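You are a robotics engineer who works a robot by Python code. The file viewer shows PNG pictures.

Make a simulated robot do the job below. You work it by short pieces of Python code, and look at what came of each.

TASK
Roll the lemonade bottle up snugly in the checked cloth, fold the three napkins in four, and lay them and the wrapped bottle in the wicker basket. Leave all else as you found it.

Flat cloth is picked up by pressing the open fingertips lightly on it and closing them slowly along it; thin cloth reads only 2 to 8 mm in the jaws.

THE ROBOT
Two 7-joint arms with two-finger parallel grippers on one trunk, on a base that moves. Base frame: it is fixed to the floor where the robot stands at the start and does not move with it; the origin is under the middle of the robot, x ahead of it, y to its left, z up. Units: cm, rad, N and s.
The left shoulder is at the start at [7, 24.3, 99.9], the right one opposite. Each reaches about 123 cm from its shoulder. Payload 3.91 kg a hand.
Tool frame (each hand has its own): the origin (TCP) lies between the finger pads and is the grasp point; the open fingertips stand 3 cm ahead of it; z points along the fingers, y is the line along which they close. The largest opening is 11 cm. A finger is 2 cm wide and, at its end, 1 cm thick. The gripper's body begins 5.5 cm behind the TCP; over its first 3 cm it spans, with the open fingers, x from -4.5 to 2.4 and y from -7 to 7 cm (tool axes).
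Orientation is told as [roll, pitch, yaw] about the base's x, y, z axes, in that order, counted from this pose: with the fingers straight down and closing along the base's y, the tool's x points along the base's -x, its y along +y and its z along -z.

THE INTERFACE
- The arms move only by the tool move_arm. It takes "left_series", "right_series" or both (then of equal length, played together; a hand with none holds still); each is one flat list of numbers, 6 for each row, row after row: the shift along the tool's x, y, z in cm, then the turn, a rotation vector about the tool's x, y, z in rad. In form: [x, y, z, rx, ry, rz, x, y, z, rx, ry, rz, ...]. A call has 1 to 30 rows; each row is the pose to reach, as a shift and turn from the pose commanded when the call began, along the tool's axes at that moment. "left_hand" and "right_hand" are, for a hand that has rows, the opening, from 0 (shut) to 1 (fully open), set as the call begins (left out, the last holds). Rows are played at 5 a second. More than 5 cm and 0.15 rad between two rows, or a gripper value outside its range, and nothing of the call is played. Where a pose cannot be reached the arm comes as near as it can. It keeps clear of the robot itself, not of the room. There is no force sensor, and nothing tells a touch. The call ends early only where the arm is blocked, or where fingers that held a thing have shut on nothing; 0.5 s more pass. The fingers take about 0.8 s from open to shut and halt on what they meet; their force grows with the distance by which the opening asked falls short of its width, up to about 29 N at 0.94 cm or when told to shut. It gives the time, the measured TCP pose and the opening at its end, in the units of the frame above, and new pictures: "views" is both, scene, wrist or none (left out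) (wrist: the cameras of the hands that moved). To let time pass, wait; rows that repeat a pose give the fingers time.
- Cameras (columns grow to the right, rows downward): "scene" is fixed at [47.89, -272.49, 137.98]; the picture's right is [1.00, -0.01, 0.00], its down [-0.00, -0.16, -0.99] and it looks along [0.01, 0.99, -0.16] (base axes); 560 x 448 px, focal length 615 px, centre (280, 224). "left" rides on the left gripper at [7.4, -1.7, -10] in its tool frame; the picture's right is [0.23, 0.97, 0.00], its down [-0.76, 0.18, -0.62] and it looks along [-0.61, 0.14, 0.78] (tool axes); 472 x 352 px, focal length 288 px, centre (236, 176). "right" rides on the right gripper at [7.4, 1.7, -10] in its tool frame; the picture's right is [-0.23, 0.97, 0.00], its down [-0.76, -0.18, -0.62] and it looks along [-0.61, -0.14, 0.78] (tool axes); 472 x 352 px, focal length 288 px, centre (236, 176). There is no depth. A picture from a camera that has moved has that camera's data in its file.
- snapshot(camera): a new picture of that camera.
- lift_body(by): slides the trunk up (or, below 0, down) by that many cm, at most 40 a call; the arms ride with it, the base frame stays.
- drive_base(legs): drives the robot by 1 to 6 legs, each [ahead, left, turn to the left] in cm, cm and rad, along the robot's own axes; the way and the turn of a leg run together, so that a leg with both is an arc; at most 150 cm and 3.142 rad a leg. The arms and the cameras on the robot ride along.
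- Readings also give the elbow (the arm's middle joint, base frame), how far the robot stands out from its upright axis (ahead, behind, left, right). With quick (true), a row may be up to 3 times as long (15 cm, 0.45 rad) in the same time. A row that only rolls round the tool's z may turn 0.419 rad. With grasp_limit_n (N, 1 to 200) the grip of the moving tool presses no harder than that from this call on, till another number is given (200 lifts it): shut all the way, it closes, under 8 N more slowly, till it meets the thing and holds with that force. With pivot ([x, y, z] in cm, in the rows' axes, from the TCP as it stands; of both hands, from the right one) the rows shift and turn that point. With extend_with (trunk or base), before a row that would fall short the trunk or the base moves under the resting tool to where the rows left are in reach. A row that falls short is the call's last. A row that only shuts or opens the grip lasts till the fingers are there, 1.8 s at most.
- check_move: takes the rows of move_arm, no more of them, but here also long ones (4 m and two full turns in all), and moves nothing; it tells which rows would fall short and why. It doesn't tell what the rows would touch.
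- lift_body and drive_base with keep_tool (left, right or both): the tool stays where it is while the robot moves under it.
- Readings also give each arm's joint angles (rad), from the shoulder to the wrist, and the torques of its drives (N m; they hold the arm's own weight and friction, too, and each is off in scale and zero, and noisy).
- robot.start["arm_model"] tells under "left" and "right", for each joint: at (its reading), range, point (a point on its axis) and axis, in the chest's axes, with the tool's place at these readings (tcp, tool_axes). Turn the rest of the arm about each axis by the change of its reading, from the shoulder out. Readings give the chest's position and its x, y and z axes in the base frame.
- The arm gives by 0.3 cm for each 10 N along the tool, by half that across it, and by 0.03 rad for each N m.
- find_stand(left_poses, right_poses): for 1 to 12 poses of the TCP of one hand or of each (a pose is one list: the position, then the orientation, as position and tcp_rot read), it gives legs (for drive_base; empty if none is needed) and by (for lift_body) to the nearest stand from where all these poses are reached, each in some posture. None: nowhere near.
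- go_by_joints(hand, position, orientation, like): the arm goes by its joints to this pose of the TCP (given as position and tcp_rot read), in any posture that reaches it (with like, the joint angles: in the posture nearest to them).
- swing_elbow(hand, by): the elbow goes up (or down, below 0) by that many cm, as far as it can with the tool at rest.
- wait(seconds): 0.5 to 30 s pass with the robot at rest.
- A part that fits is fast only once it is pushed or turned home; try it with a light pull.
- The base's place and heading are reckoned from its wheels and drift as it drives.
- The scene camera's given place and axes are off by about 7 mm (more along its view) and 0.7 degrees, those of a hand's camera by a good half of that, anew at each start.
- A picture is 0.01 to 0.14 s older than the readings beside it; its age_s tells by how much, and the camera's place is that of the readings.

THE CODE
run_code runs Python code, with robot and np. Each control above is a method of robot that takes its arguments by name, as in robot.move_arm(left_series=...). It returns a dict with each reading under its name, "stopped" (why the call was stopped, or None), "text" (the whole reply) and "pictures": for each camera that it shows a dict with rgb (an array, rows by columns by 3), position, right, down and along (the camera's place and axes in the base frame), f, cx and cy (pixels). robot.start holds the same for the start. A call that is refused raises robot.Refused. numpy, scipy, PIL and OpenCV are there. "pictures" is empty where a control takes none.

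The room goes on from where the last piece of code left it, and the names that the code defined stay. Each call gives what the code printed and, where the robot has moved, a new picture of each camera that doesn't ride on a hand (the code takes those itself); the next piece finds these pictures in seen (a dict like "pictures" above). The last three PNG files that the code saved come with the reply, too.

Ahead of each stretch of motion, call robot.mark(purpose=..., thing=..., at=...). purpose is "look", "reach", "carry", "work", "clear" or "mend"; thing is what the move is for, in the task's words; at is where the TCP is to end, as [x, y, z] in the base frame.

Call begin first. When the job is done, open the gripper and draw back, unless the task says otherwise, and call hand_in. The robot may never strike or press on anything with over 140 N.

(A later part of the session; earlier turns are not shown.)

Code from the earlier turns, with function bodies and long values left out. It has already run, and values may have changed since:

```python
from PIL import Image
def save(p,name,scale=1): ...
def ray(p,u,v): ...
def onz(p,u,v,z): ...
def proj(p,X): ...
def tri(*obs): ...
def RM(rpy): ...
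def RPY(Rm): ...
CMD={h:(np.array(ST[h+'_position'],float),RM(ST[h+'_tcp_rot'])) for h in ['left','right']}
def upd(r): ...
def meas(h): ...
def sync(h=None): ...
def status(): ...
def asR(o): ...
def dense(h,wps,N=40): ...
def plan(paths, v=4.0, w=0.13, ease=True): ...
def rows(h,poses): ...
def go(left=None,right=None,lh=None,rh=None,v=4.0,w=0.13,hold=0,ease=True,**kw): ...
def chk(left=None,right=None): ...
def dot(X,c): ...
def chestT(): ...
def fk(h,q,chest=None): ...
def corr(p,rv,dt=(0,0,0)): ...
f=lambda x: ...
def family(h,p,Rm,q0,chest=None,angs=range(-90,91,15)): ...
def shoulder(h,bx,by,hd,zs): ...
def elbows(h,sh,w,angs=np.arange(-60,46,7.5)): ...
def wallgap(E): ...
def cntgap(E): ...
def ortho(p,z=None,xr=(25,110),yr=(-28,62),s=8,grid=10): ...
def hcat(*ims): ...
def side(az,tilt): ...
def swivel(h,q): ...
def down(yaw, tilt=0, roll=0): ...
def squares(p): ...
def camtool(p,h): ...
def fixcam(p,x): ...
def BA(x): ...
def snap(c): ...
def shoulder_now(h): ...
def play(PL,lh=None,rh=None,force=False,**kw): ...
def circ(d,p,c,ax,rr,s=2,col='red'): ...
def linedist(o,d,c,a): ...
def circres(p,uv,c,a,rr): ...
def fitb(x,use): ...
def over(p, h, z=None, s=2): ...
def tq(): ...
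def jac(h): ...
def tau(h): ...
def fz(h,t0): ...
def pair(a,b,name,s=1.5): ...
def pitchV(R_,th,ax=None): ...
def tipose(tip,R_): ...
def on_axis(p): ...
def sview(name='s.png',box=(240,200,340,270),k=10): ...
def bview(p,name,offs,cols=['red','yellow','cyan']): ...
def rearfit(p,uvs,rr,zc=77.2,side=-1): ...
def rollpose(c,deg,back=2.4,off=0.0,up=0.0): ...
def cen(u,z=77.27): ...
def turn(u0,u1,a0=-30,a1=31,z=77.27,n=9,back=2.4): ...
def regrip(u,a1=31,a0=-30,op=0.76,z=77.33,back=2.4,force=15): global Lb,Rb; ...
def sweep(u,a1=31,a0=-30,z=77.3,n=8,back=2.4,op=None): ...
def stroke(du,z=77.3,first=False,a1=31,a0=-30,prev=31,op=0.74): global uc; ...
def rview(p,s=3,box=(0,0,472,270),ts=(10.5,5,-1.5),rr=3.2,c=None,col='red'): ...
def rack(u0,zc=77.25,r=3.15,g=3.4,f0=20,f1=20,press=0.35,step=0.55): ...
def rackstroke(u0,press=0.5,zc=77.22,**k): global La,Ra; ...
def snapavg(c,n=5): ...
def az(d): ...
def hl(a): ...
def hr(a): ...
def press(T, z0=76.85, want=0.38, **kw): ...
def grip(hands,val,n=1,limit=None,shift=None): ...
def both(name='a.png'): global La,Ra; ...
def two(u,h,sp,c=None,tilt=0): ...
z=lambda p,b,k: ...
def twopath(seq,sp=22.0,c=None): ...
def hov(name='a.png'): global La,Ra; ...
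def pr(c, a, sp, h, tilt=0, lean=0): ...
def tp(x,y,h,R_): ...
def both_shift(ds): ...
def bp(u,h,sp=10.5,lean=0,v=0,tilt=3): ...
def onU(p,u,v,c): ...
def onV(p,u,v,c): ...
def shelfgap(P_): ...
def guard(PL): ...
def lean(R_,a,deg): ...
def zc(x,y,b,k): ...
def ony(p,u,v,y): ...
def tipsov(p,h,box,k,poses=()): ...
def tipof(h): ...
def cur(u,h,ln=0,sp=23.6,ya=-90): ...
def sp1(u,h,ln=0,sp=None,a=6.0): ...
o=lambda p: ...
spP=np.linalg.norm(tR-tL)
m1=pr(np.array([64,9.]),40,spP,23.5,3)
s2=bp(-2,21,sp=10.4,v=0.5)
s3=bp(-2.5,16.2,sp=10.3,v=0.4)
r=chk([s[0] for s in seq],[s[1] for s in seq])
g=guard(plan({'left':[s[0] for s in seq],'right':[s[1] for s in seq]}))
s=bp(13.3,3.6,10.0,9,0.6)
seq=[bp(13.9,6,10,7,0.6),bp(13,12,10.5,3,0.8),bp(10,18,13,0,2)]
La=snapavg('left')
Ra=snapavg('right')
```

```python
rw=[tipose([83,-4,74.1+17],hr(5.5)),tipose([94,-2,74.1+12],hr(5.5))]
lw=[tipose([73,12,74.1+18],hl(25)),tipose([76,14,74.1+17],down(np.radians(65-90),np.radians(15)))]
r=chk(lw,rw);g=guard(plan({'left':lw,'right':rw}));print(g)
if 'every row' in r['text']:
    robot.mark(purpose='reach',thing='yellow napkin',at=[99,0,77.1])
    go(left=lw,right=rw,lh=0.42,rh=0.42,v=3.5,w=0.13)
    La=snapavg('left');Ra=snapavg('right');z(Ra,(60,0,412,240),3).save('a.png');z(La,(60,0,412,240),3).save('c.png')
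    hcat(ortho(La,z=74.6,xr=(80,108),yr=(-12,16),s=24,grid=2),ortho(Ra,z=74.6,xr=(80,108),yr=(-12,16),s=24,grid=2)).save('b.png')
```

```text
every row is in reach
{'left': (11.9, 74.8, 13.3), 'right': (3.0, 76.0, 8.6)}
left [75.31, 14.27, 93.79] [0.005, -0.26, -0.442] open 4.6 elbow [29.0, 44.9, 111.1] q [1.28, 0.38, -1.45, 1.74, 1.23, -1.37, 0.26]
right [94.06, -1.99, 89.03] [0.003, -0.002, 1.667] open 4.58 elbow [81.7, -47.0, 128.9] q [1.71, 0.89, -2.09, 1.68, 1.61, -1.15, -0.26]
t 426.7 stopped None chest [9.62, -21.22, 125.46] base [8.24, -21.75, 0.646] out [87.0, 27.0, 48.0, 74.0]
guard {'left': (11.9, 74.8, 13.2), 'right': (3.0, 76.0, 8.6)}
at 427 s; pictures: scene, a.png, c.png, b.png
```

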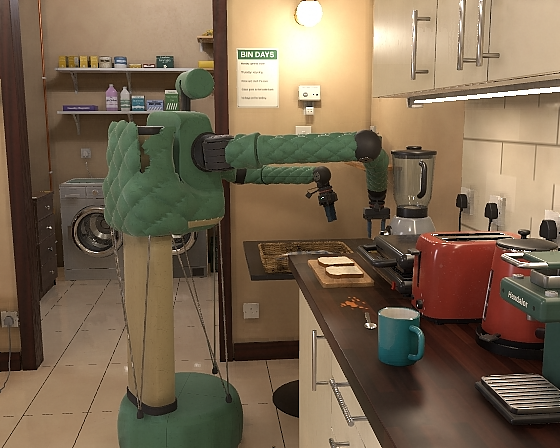

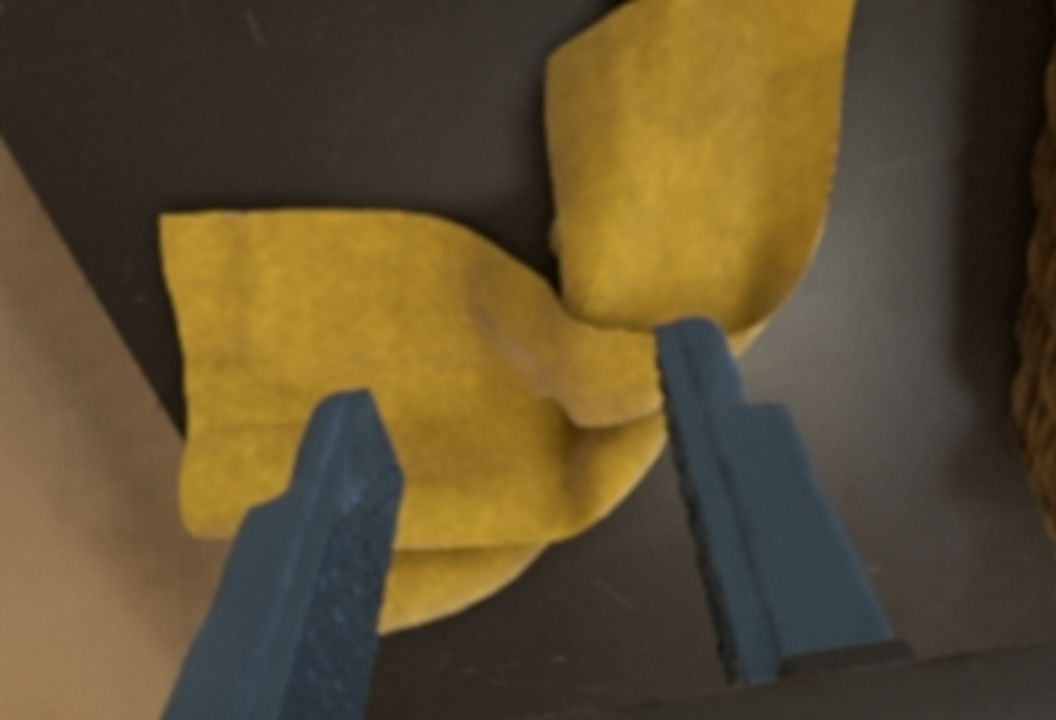

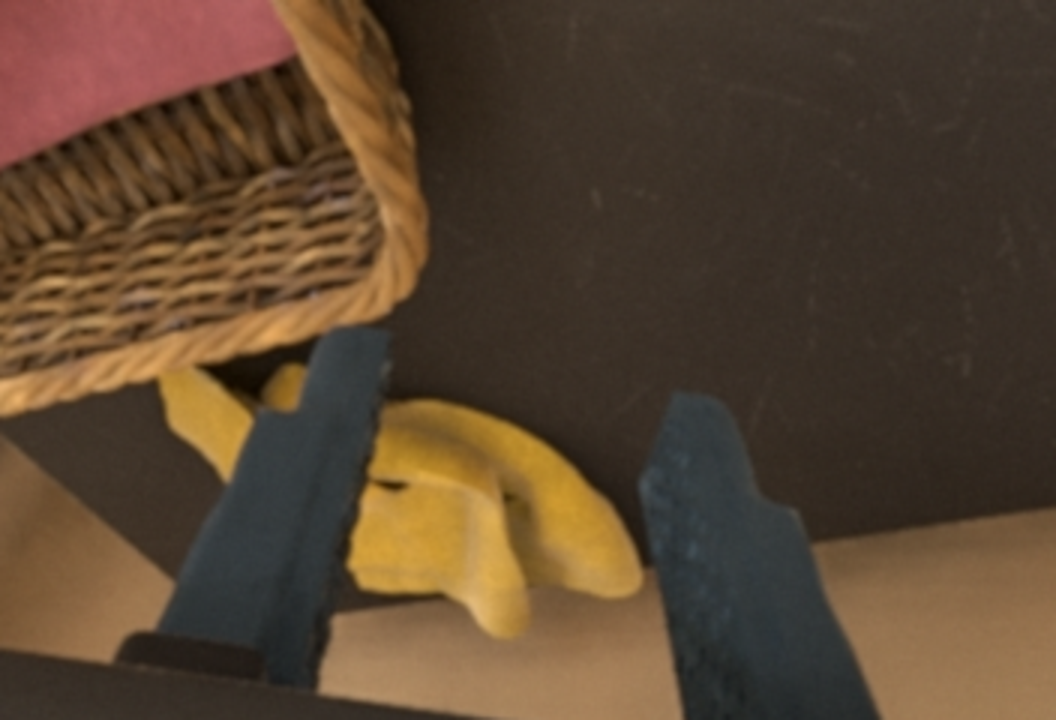

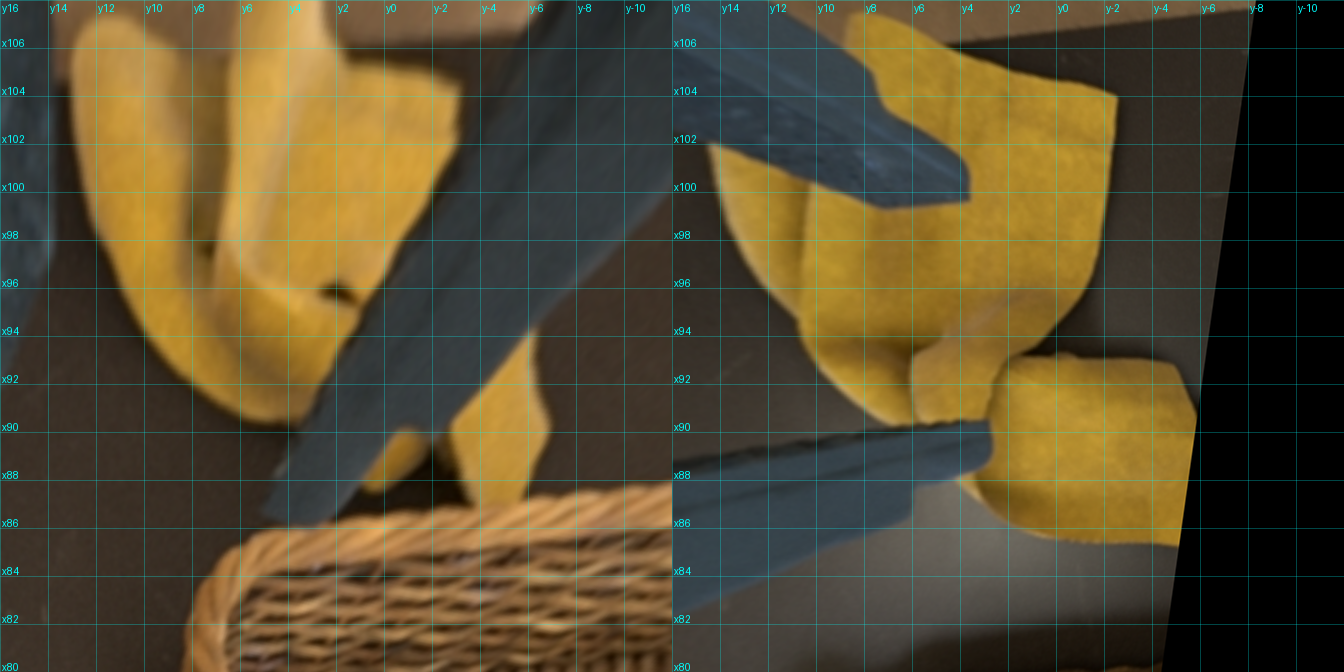

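```python
qR=np.array([100.1,-0.7]);Rr_=hr(3)
print(guard({'right':[(np.r_[qR,77],Rr_)]}))
go(right=[(np.r_[qR-[0.5,0.2],83.5],Rr_),(np.r_[qR,80.3],Rr_)],v=3,force=True)
Ra=snapavg('right');over(Ra,'right').crop((0,0,944,520)).save('b.png')
```

```text
{'right': (2.4, 85.1, 2.4)}
left [75.33, 14.27, 93.77] [0.005, -0.26, -0.442] open 4.6 elbow [29.0, 44.9, 111.2] q [1.28, 0.38, -1.45, 1.74, 1.23, -1.37, 0.26]
right [100.15, -0.71, 80.32] [0.002, -0.002, 1.628] open 4.58 elbow [82.5, -41.9, 124.4] q [1.59, 0.79, -2.09, 1.44, 1.65, -1.06, -0.36]
t 428.7 stopped None chest [9.66, -21.18, 125.52] base [8.24, -21.75, 0.646] out [93.0, 27.0, 48.0, 70.0]
guard {'right': (2.4, 84.0, 2.4)}
at 429 s; pictures: scene, b.png
```

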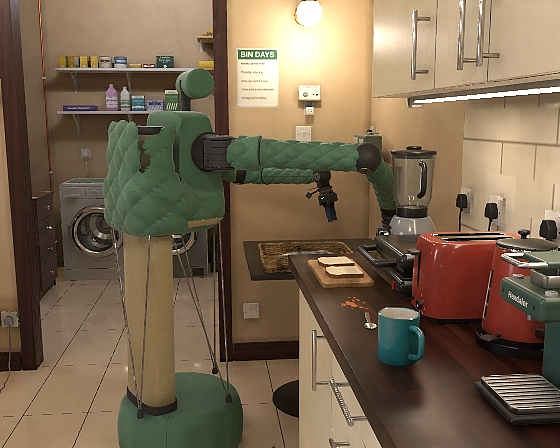

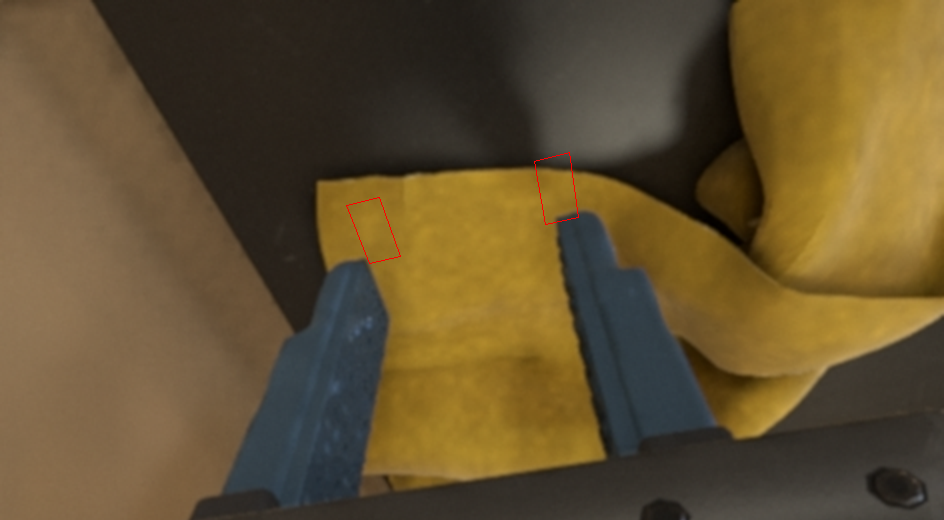

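```python
qR=np.array([100.4,-0.55])
press({'right':(qR,Rr_)},z0=76.8)
Ra=snapavg('right',2);over(Ra,'right').crop((0,0,944,520)).save('b.png')
grip(['right'],0.2,limit=7.9)
grip(['right'],0,n=4,limit=14)
Ra=snapavg('right',2);z(Ra,(60,0,412,240),3).save('a.png')
```

```text
z {'right': (77.05, np.float64(0.25))}
open {'right': 2.04} 432.1
open {'right': 0.19} 433.9
at 434 s; pictures: scene, b.png, a.png
```

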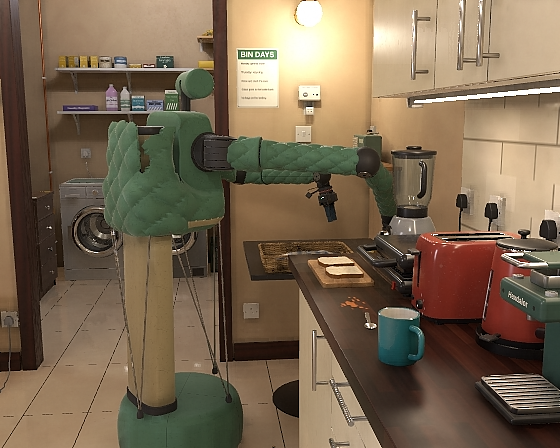

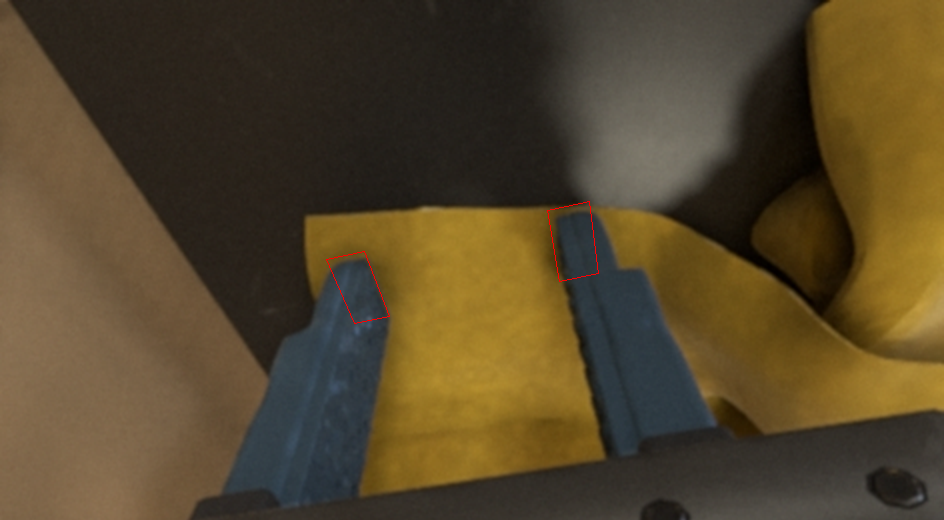

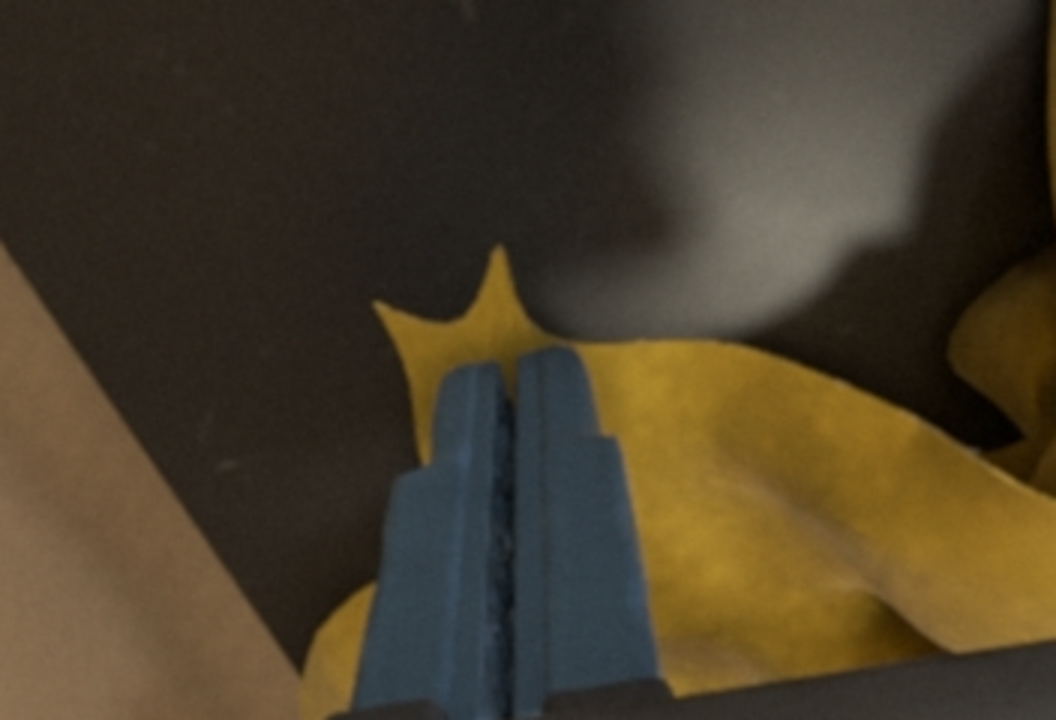

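```python
Rv=down(np.radians(-70),np.radians(35))
rw=[tipose([99.5,-0.6,74.1+4],Rr_),tipose([94,-0.5,74.1+18],Rr_),tipose([88,2,74.1+38],Rr_),tipose([80,12,74.1+45],Rr_),tipose([70,20,74.1+43],hr(5.5))]
lw=[tipose([75,16,74.1+17],down(np.radians(-28),np.radians(16))),tipose([70,26,74.1+18],down(np.radians(-45),np.radians(22))),tipose([65,36,74.1+20],down(np.radians(-62),np.radians(30))),tipose([64,38,74.1+21],Rv),tipose([64,38,74.1+21],Rv)]
r=chk(lw,rw);g=guard(plan({'left':lw,'right':rw}));print(g)
if 'every row' in r['text'] and min(v[0] for v in g.values())>0.8:
    robot.mark(purpose='work',thing='yellow napkin',at=[70,20,120])
    go(left=lw,right=rw,v=3.2,w=0.12,hold=5,force=True)
    robot.wait(seconds=2)
    La=snap('left');Ra=snap('right');hcat(Image.fromarray(La['rgb']).resize((708,528)),Image.fromarray(Ra['rgb']).resize((708,528))).save('a.png')
    S9=snapavg('scene',2);z(S9,(275,150,375,250),9).save('s.png')
```

```text
every row is in reach
{'left': (1.8, 77.6, 14.8), 'right': (2.5, 84.4, 2.5)}
left [63.44, 39.55, 97.4] [-0.002, -0.609, -1.222] open 4.6 elbow [9.1, 53.2, 111.1] q [1.18, 0.78, -1.23, 1.63, 1.83, -1.35, -1.11]
right [70.03, 19.99, 120.11] [0.002, 0.004, 1.67] open 0.19 elbow [78.1, -29.8, 146.1] q [2.03, 0.52, -1.88, 1.8, 1.94, -1.42, 0.16]
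t 440.5 stopped None chest [9.33, -20.85, 125.51] base [8.24, -21.75, 0.646] out [91.0, 27.0, 69.0, 57.0]
guard {'left': (1.8, 77.6, 14.7), 'right': (2.5, 84.6, 2.5)}
at 443 s; pictures: scene, a.png, s.png
```

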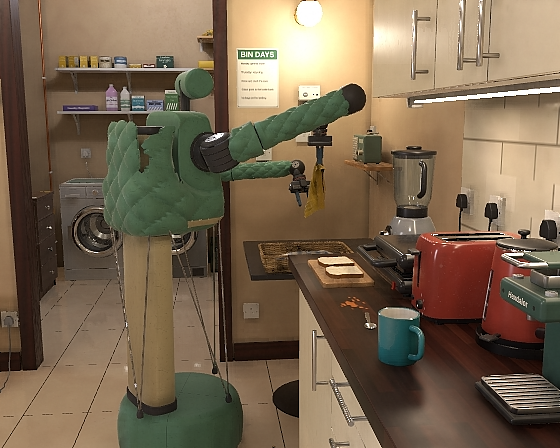

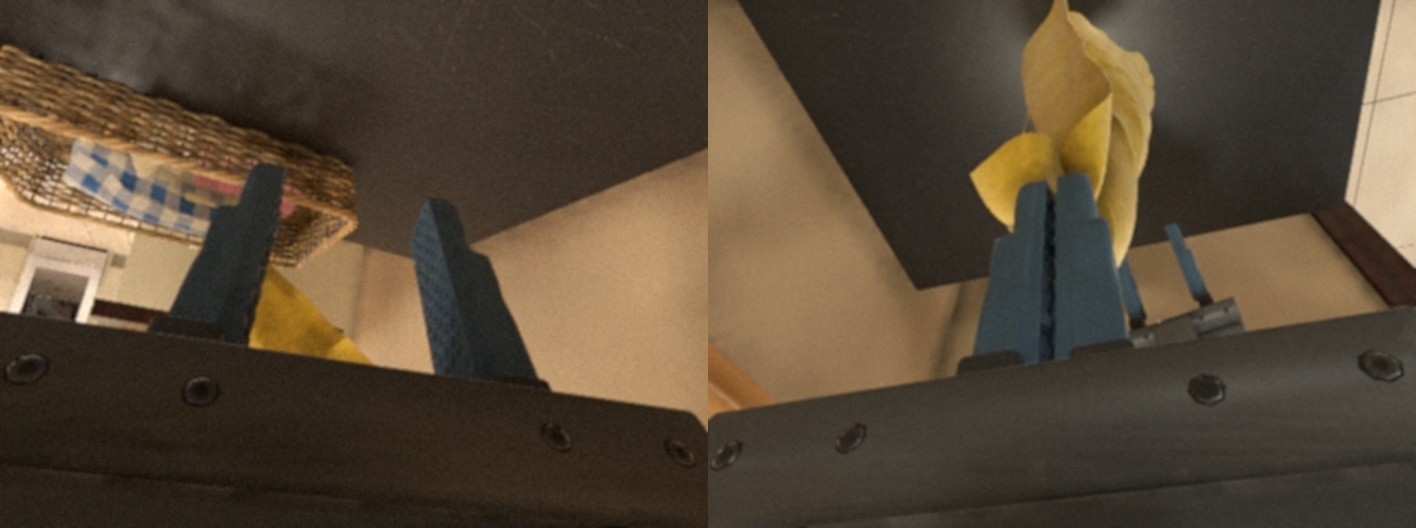

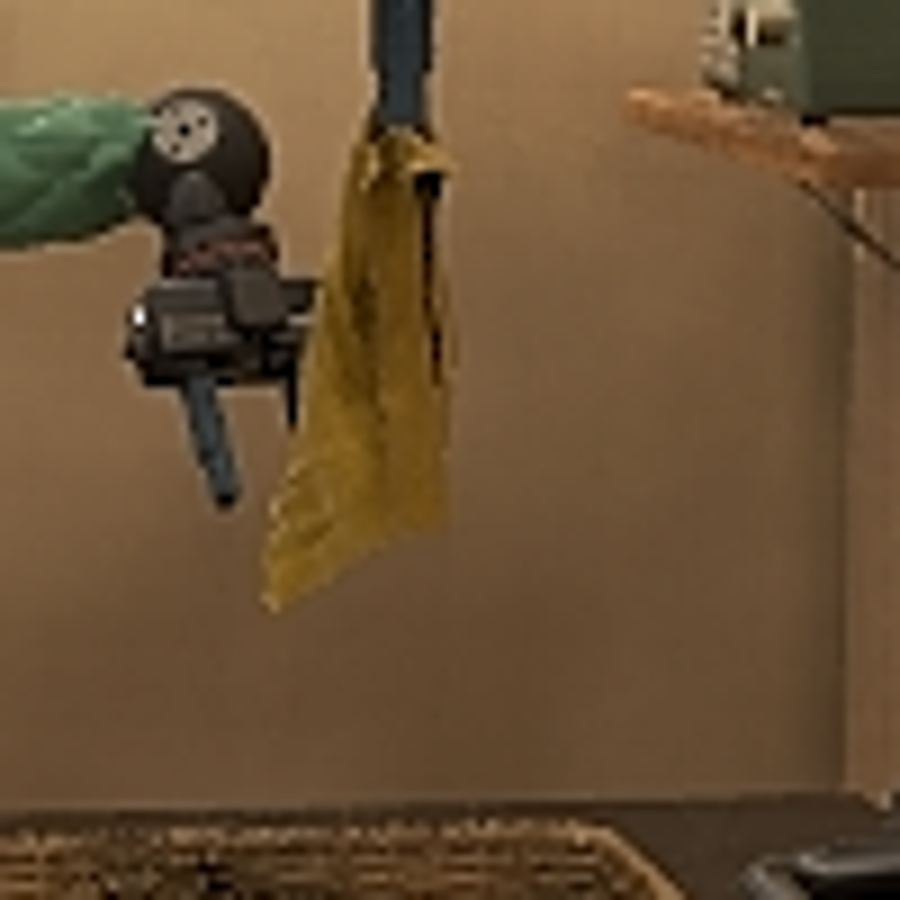

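```python
for ya,tp_ in[(-70,[65,33]),(-55,[62,32]),(-40,[60,29]),(-25,[58,26])]:
    Rv=down(np.radians(ya),np.radians(60));lw=[tipose([*tp_,74.1+20],Rv)]
    print(ya,guard(plan({'left':lw})));chk(lw)
z(Ra,(150,0,330,190),5).save('a.png')
```

```text
-70 {'left': (1.6, 79.0, 22.4)}
every row is in reach
-55 {'left': (1.6, 76.8, 23.2)}
every row is in reach
-40 {'left': (1.6, 76.4, 23.3)}
every row is in reach
-25 {'left': (1.6, 76.0, 23.5)}
every row is in reach
at 443 s; pictures: scene, a.png
```

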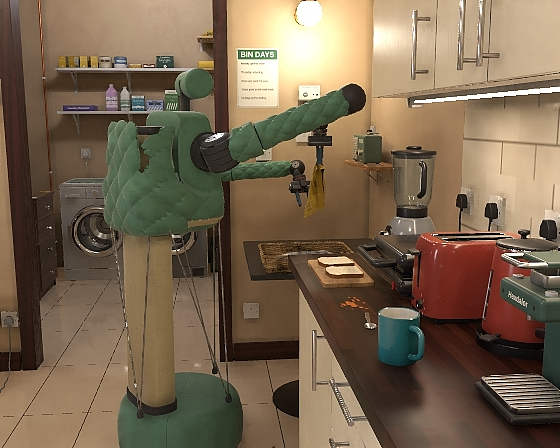

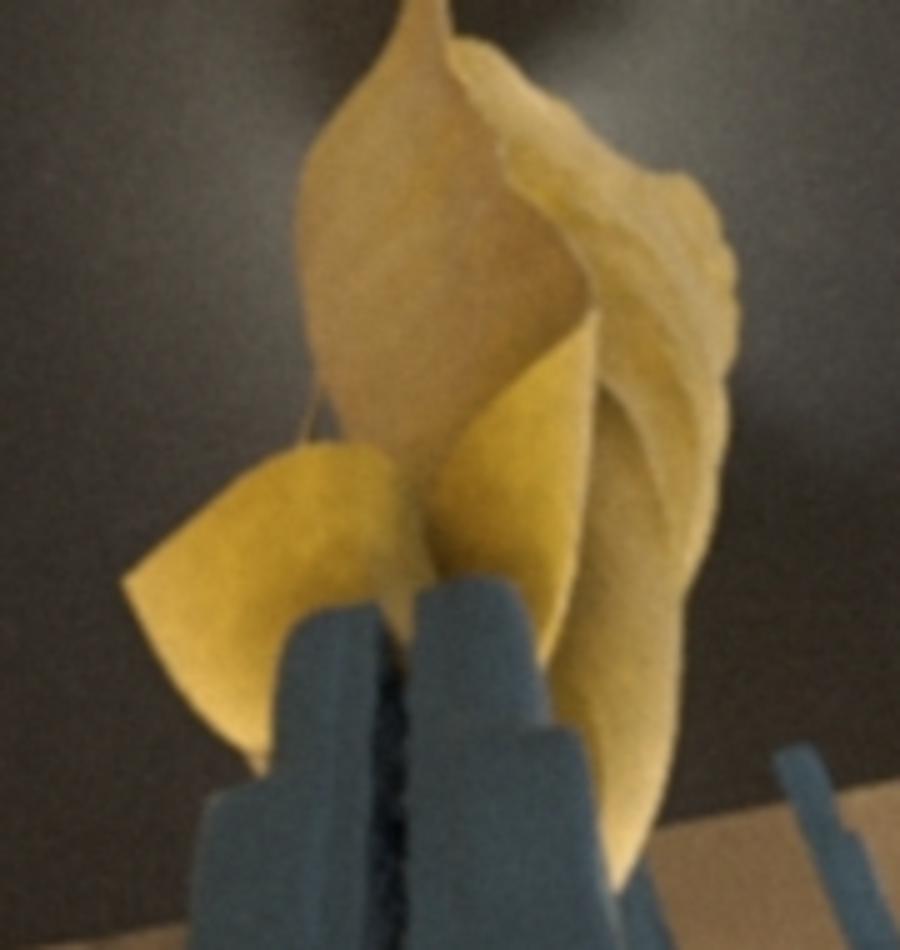

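```python
Rv=down(np.radians(-62),np.radians(60))
lw=[tipose([63.5,32.5,74.1+20],Rv)];rw=[tipose([70,20,74.1+38],hr(5.5))]
robot.mark(purpose='reach',thing='yellow napkin corner',at=[68,26,95])
go(left=lw,right=rw,v=2.5,w=0.12,hold=3,force=True)
robot.wait(seconds=1.5)
La=snap('left');Ra=snap('right');hcat(z(La,(120,0,380,260),4),z(Ra,(150,0,330,190),4)).save('a.png')
S9=snapavg('scene',2);z(S9,(285,160,355,240),11).save('s.png')
```

```text
left [62.3, 34.81, 95.45] [0.0, -1.049, -1.082] open 4.6 elbow [3.8, 51.4, 104.1] q [0.96, 0.81, -1.08, 1.7, 2.09, -1.08, -1.18]
right [70.04, 19.97, 115.1] [0.002, 0.004, 1.67] open 0.19 elbow [78.9, -29.2, 144.0] q [1.98, 0.52, -1.92, 1.82, 1.88, -1.36, 0.18]
t 444.5 stopped None chest [9.29, -20.86, 125.53] base [8.24, -21.75, 0.646] out [86.0, 27.0, 71.0, 57.0]
guard {'left': (1.5, 77.3, 22.8), 'right': (14.1, 71.2, 14.1)}
at 446 s; pictures: scene, a.png, s.png
```

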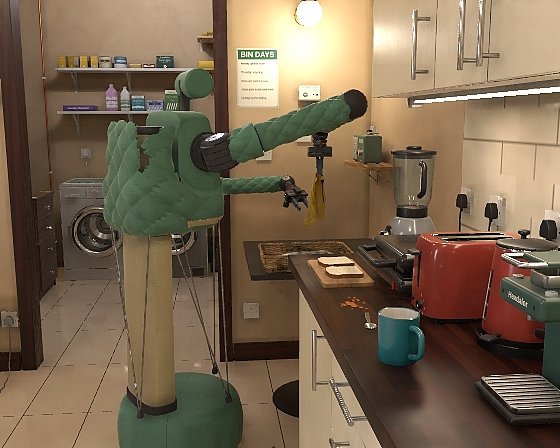

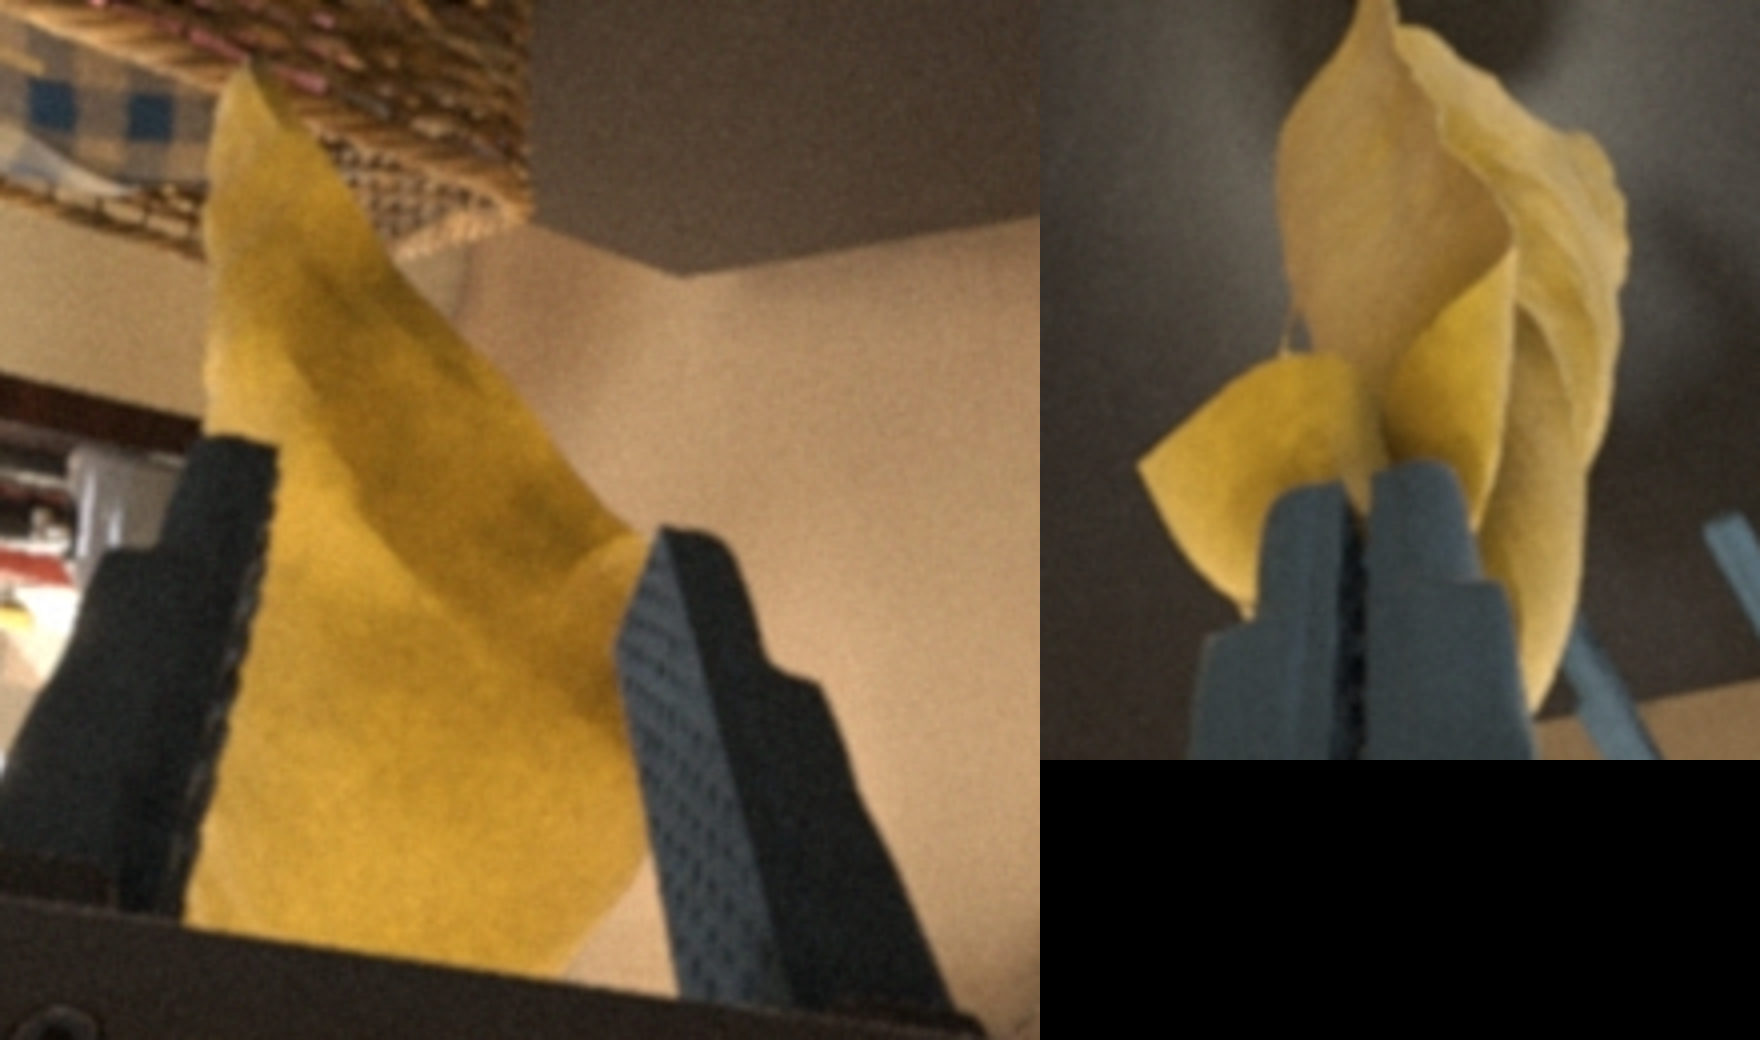

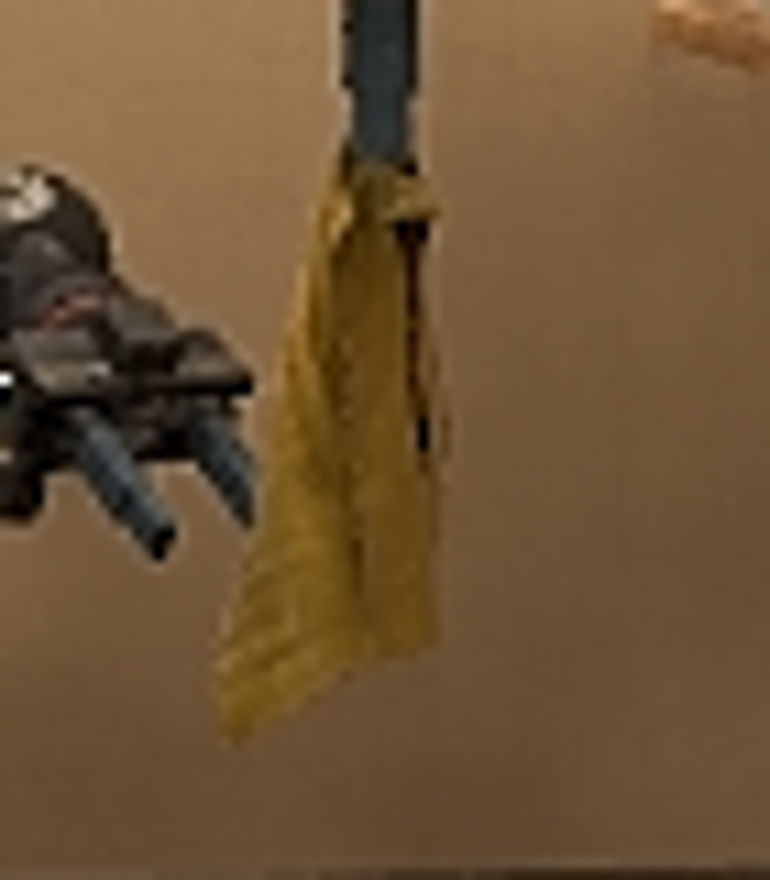

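```python
rw=[tipose([70,19.5,74.1+38],hr(90)),tipose([70,19,74.1+38],hr(165))]
r=chk(None,rw)
if 'every row' in r['text']:
    go(right=rw,w=0.14,hold=4)
    robot.wait(seconds=2)
    La=snap('left');Ra=snap('right');hcat(z(La,(120,0,380,260),4),z(Ra,(150,0,330,190),4)).save('a.png')
    S9=snapavg('scene',2);z(S9,(285,160,355,240),11).save('s.png')
```

```text
every row is in reach
left [62.32, 34.77, 95.49] [0.0, -1.049, -1.084] open 4.6 elbow [3.9, 51.4, 104.1] q [0.96, 0.81, -1.08, 1.7, 2.09, -1.08, -1.18]
right [70.04, 18.96, 115.14] [0.003, -0.003, -1.834] open 0.17 elbow [81.2, -30.4, 136.7] q [1.82, 0.58, -1.7, 1.84, 1.76, -1.52, -2.56]
t 451.4 stopped None chest [9.29, -20.86, 125.47] base [8.24, -21.75, 0.646] out [86.0, 27.0, 71.0, 58.0]
guard {'right': (14.2, 70.5, 14.2)}
at 454 s; pictures: scene, a.png, s.png
```

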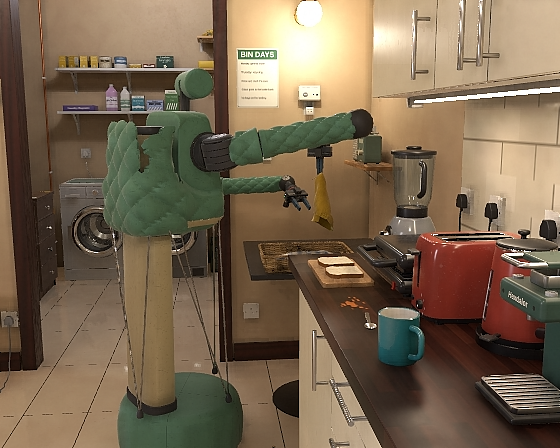

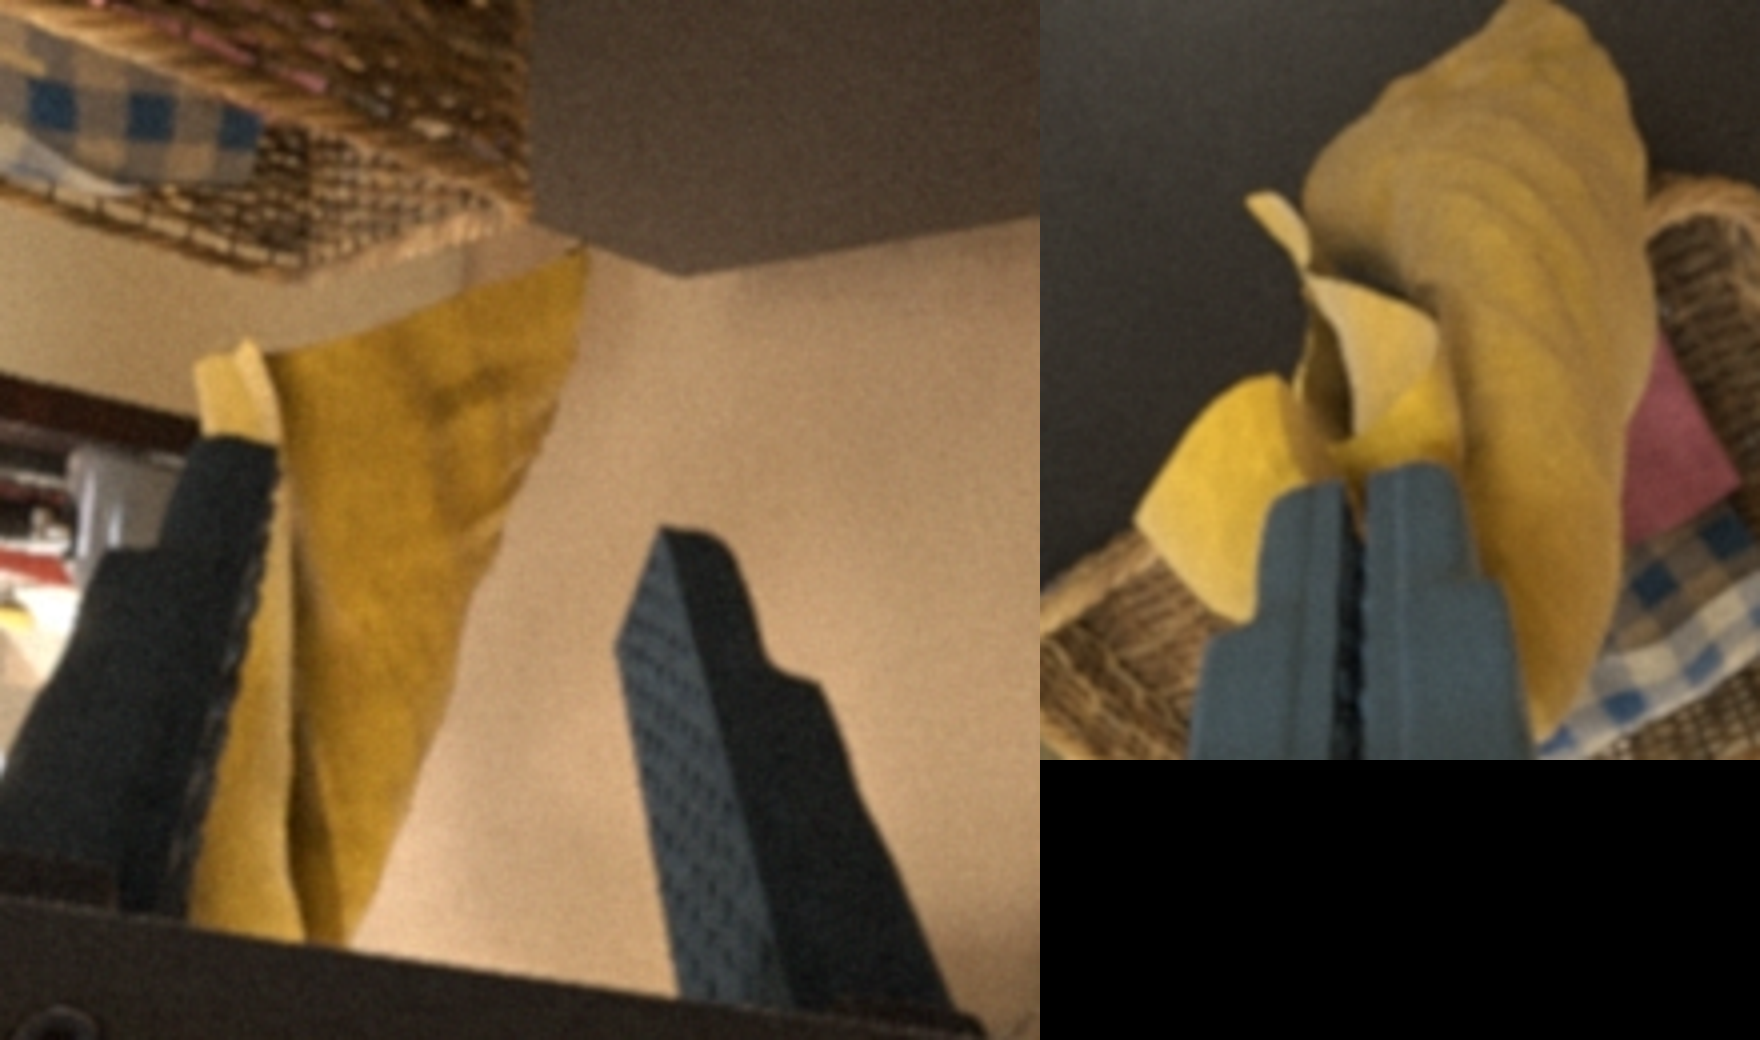

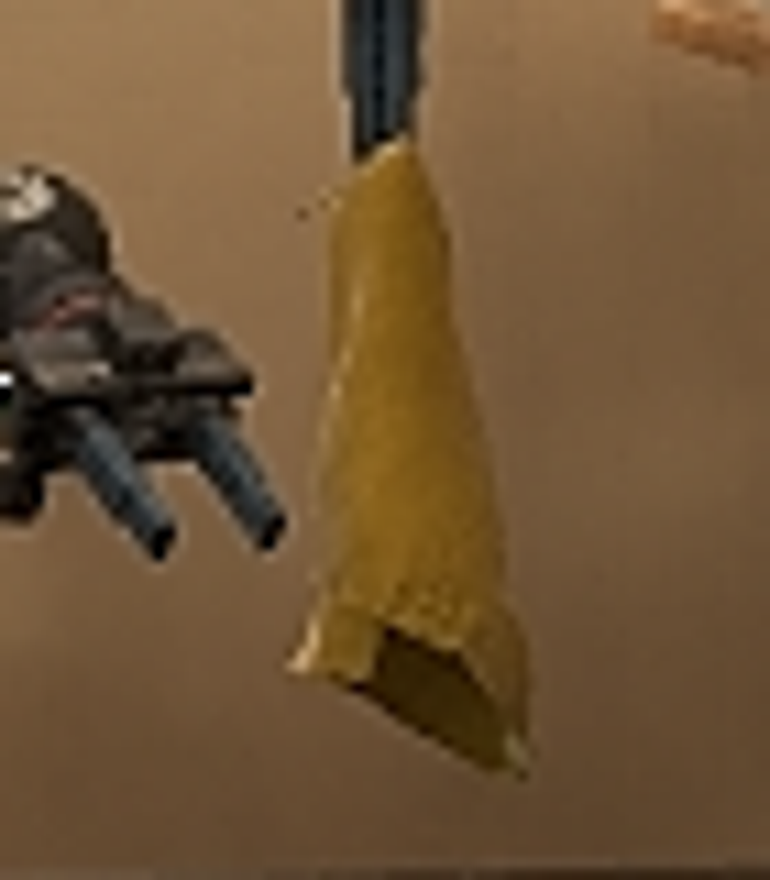

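```python
La=snapavg('left',4);Ra=snapavg('right',4);S9=snapavg('scene',6)
for a_ in[(181.75,85),(169.3,91.3)]:
    for b_ in[(202.5,49.3),(208.75,48),(217,65)]:
        X,e=tri((La,*a_),(Ra,*b_));print(a_,b_,X,np.round(e,1).tolist(),((proj(S9,X)-[285,160])*11).round(0))
print('low',tri((La,120+585/4,250/4),(S9,285+520/11,160+775/11)),tipof('right'))
hcat(z(La,(150,55,280,185),7),z(Ra,(180,0,310,130),7)).save('a.png')
z(S9,(300,195,345,240),20).save('s.png')
```

```text
(181.75, 85) (202.5, 49.3) [66.   18.97 90.27] [[1.4, -0.1], [-0.6, 1.0]] [274. 653.]
(181.75, 85) (208.75, 48) [66.43 18.6  90.13] [[4.2, -0.1], [-1.8, 3.0]] [285. 657.]
(181.75, 85) (217, 65) [66.71 16.7  90.01] [[-1.0, 0.1], [0.5, -0.7]] [294. 667.]
(169.3, 91.3) (202.5, 49.3) [65.58 18.85 90.92] [[7.9, -0.3], [-3.6, 5.5]] [265. 639.]
(169.3, 91.3) (208.75, 48) [65.99 18.5  90.81] [[10.7, -0.3], [-5.0, 7.5]] [275. 642.]
(169.3, 91.3) (217, 65) [66.24 16.6  90.71] [[5.6, -0.3], [-2.7, 3.9]] [283. 651.]
low (array([76.53, 17.04, 84.99]), [array([0.3, 1.1]), array([-0.1,  0.2])]) [ 70.   19.  112.1]
at 454 s; pictures: a.png, s.png
```

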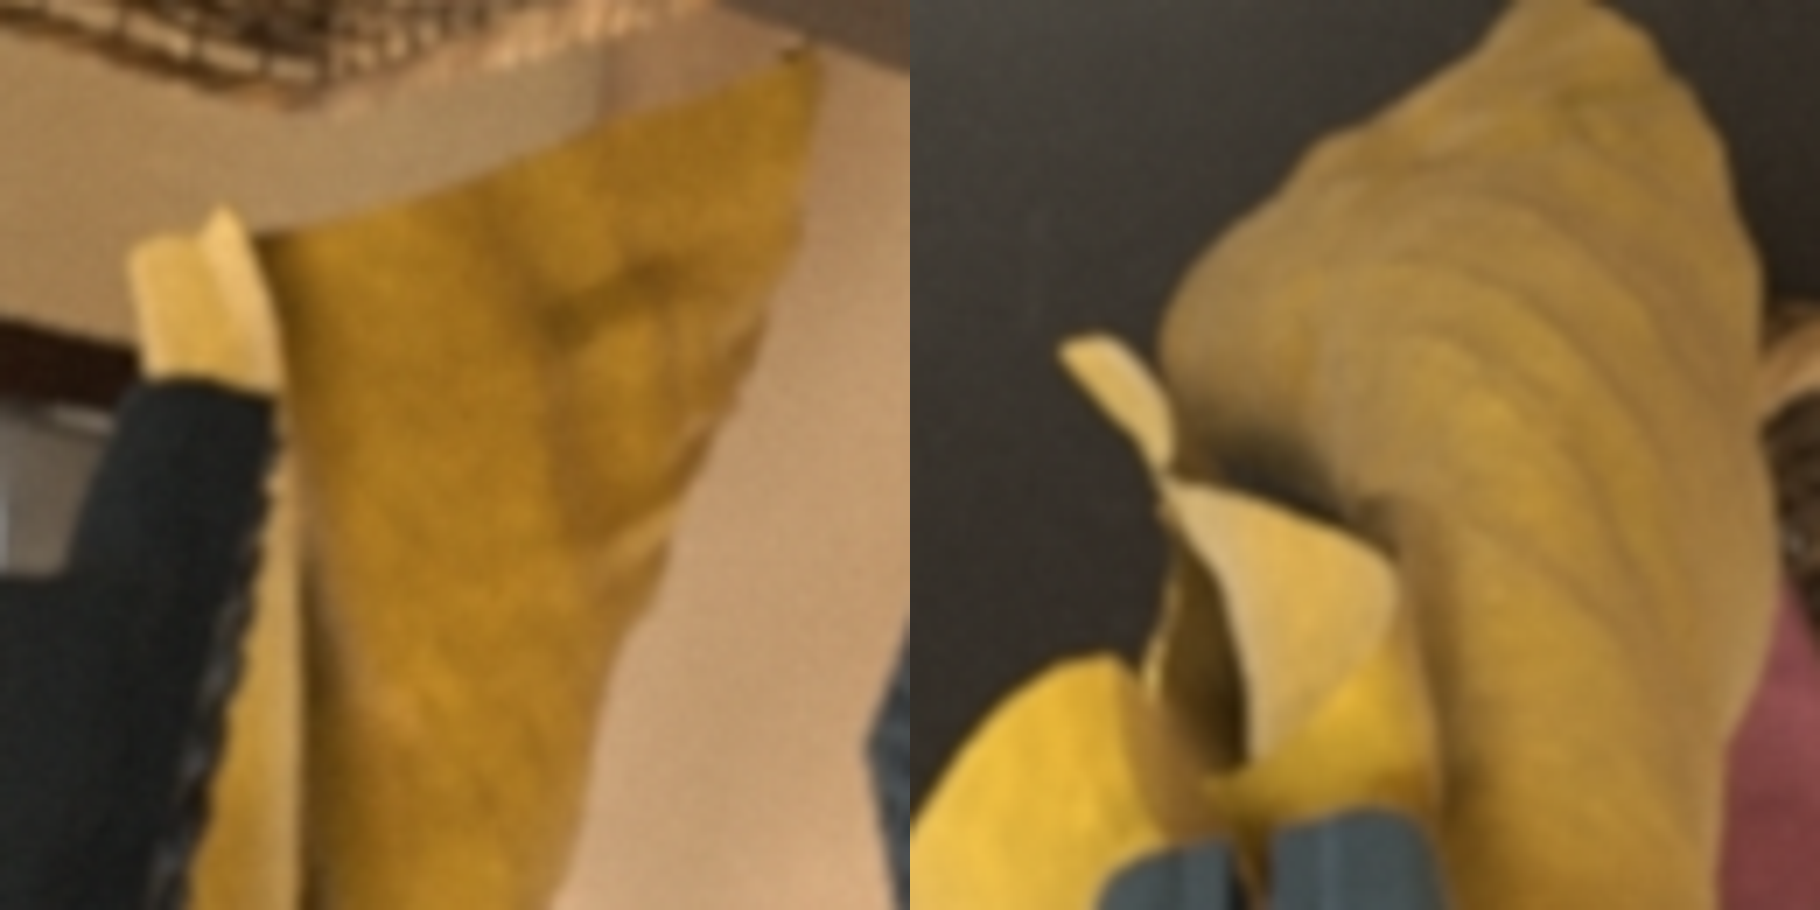

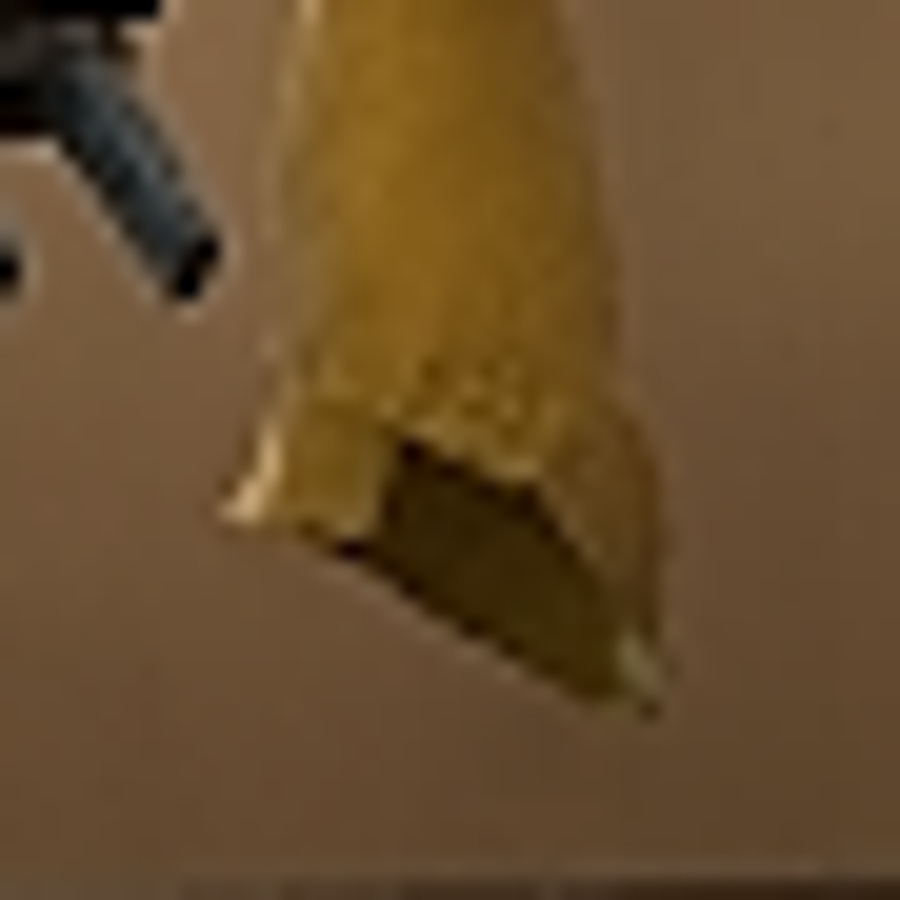

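```python
status()
La=snapavg('left',4);Ra=snapavg('right',4)
for nm,(a_,b_) in {'tip':(150,348),'tip2':(200,335),'mid':(260,410),'junction':(260,480),'bulge':(252,330),'bulge2':(330,220),'bulge3':(400,450)}.items():
    print(nm,onz(Ra,180+a_/7,b_/7,90.4).round(1),onz(Ra,180+a_/7,b_/7,93).round(1))
hcat(z(La,(150,55,280,185),7),z(Ra,(180,0,310,130),7)).save('a.png')
ortho(Ra,z=90.5,xr=(60,80),yr=(8,28),s=35,grid=1).save('b.png')
```

```text
left [62.32, 34.77, 95.49] [0.0, -1.049, -1.084] open 4.6 elbow [3.9, 51.4, 104.1] q [0.96, 0.81, -1.08, 1.7, 2.09, -1.08, -1.18]
right [70.04, 18.96, 115.14] [0.003, -0.003, -1.834] open 0.17 elbow [81.2, -30.4, 136.7] q [1.82, 0.58, -1.7, 1.84, 1.76, -1.52, -2.56]
t 451.4 stopped None chest [9.29, -20.86, 125.47] base [8.24, -21.75, 0.646] out [86.0, 27.0, 71.0, 58.0]
tip [66.  19.1 90.4] [66.6 19.6 93. ]
tip2 [66.8 18.8 90.4] [67.3 19.4 93. ]
mid [67.1 17.4 90.4] [67.6 18.  93. ]
junction [66.5 16.4 90.4] [67.  17.1 93. ]
bulge [67.6 18.5 90.4] [68.1 19.  93. ]
bulge2 [69.5 19.3 90.4] [69.8 19.8 93. ]
bulge3 [68.8 15.7 90.4] [69.2 16.4 93. ]
at 454 s; pictures: a.png, b.png
```

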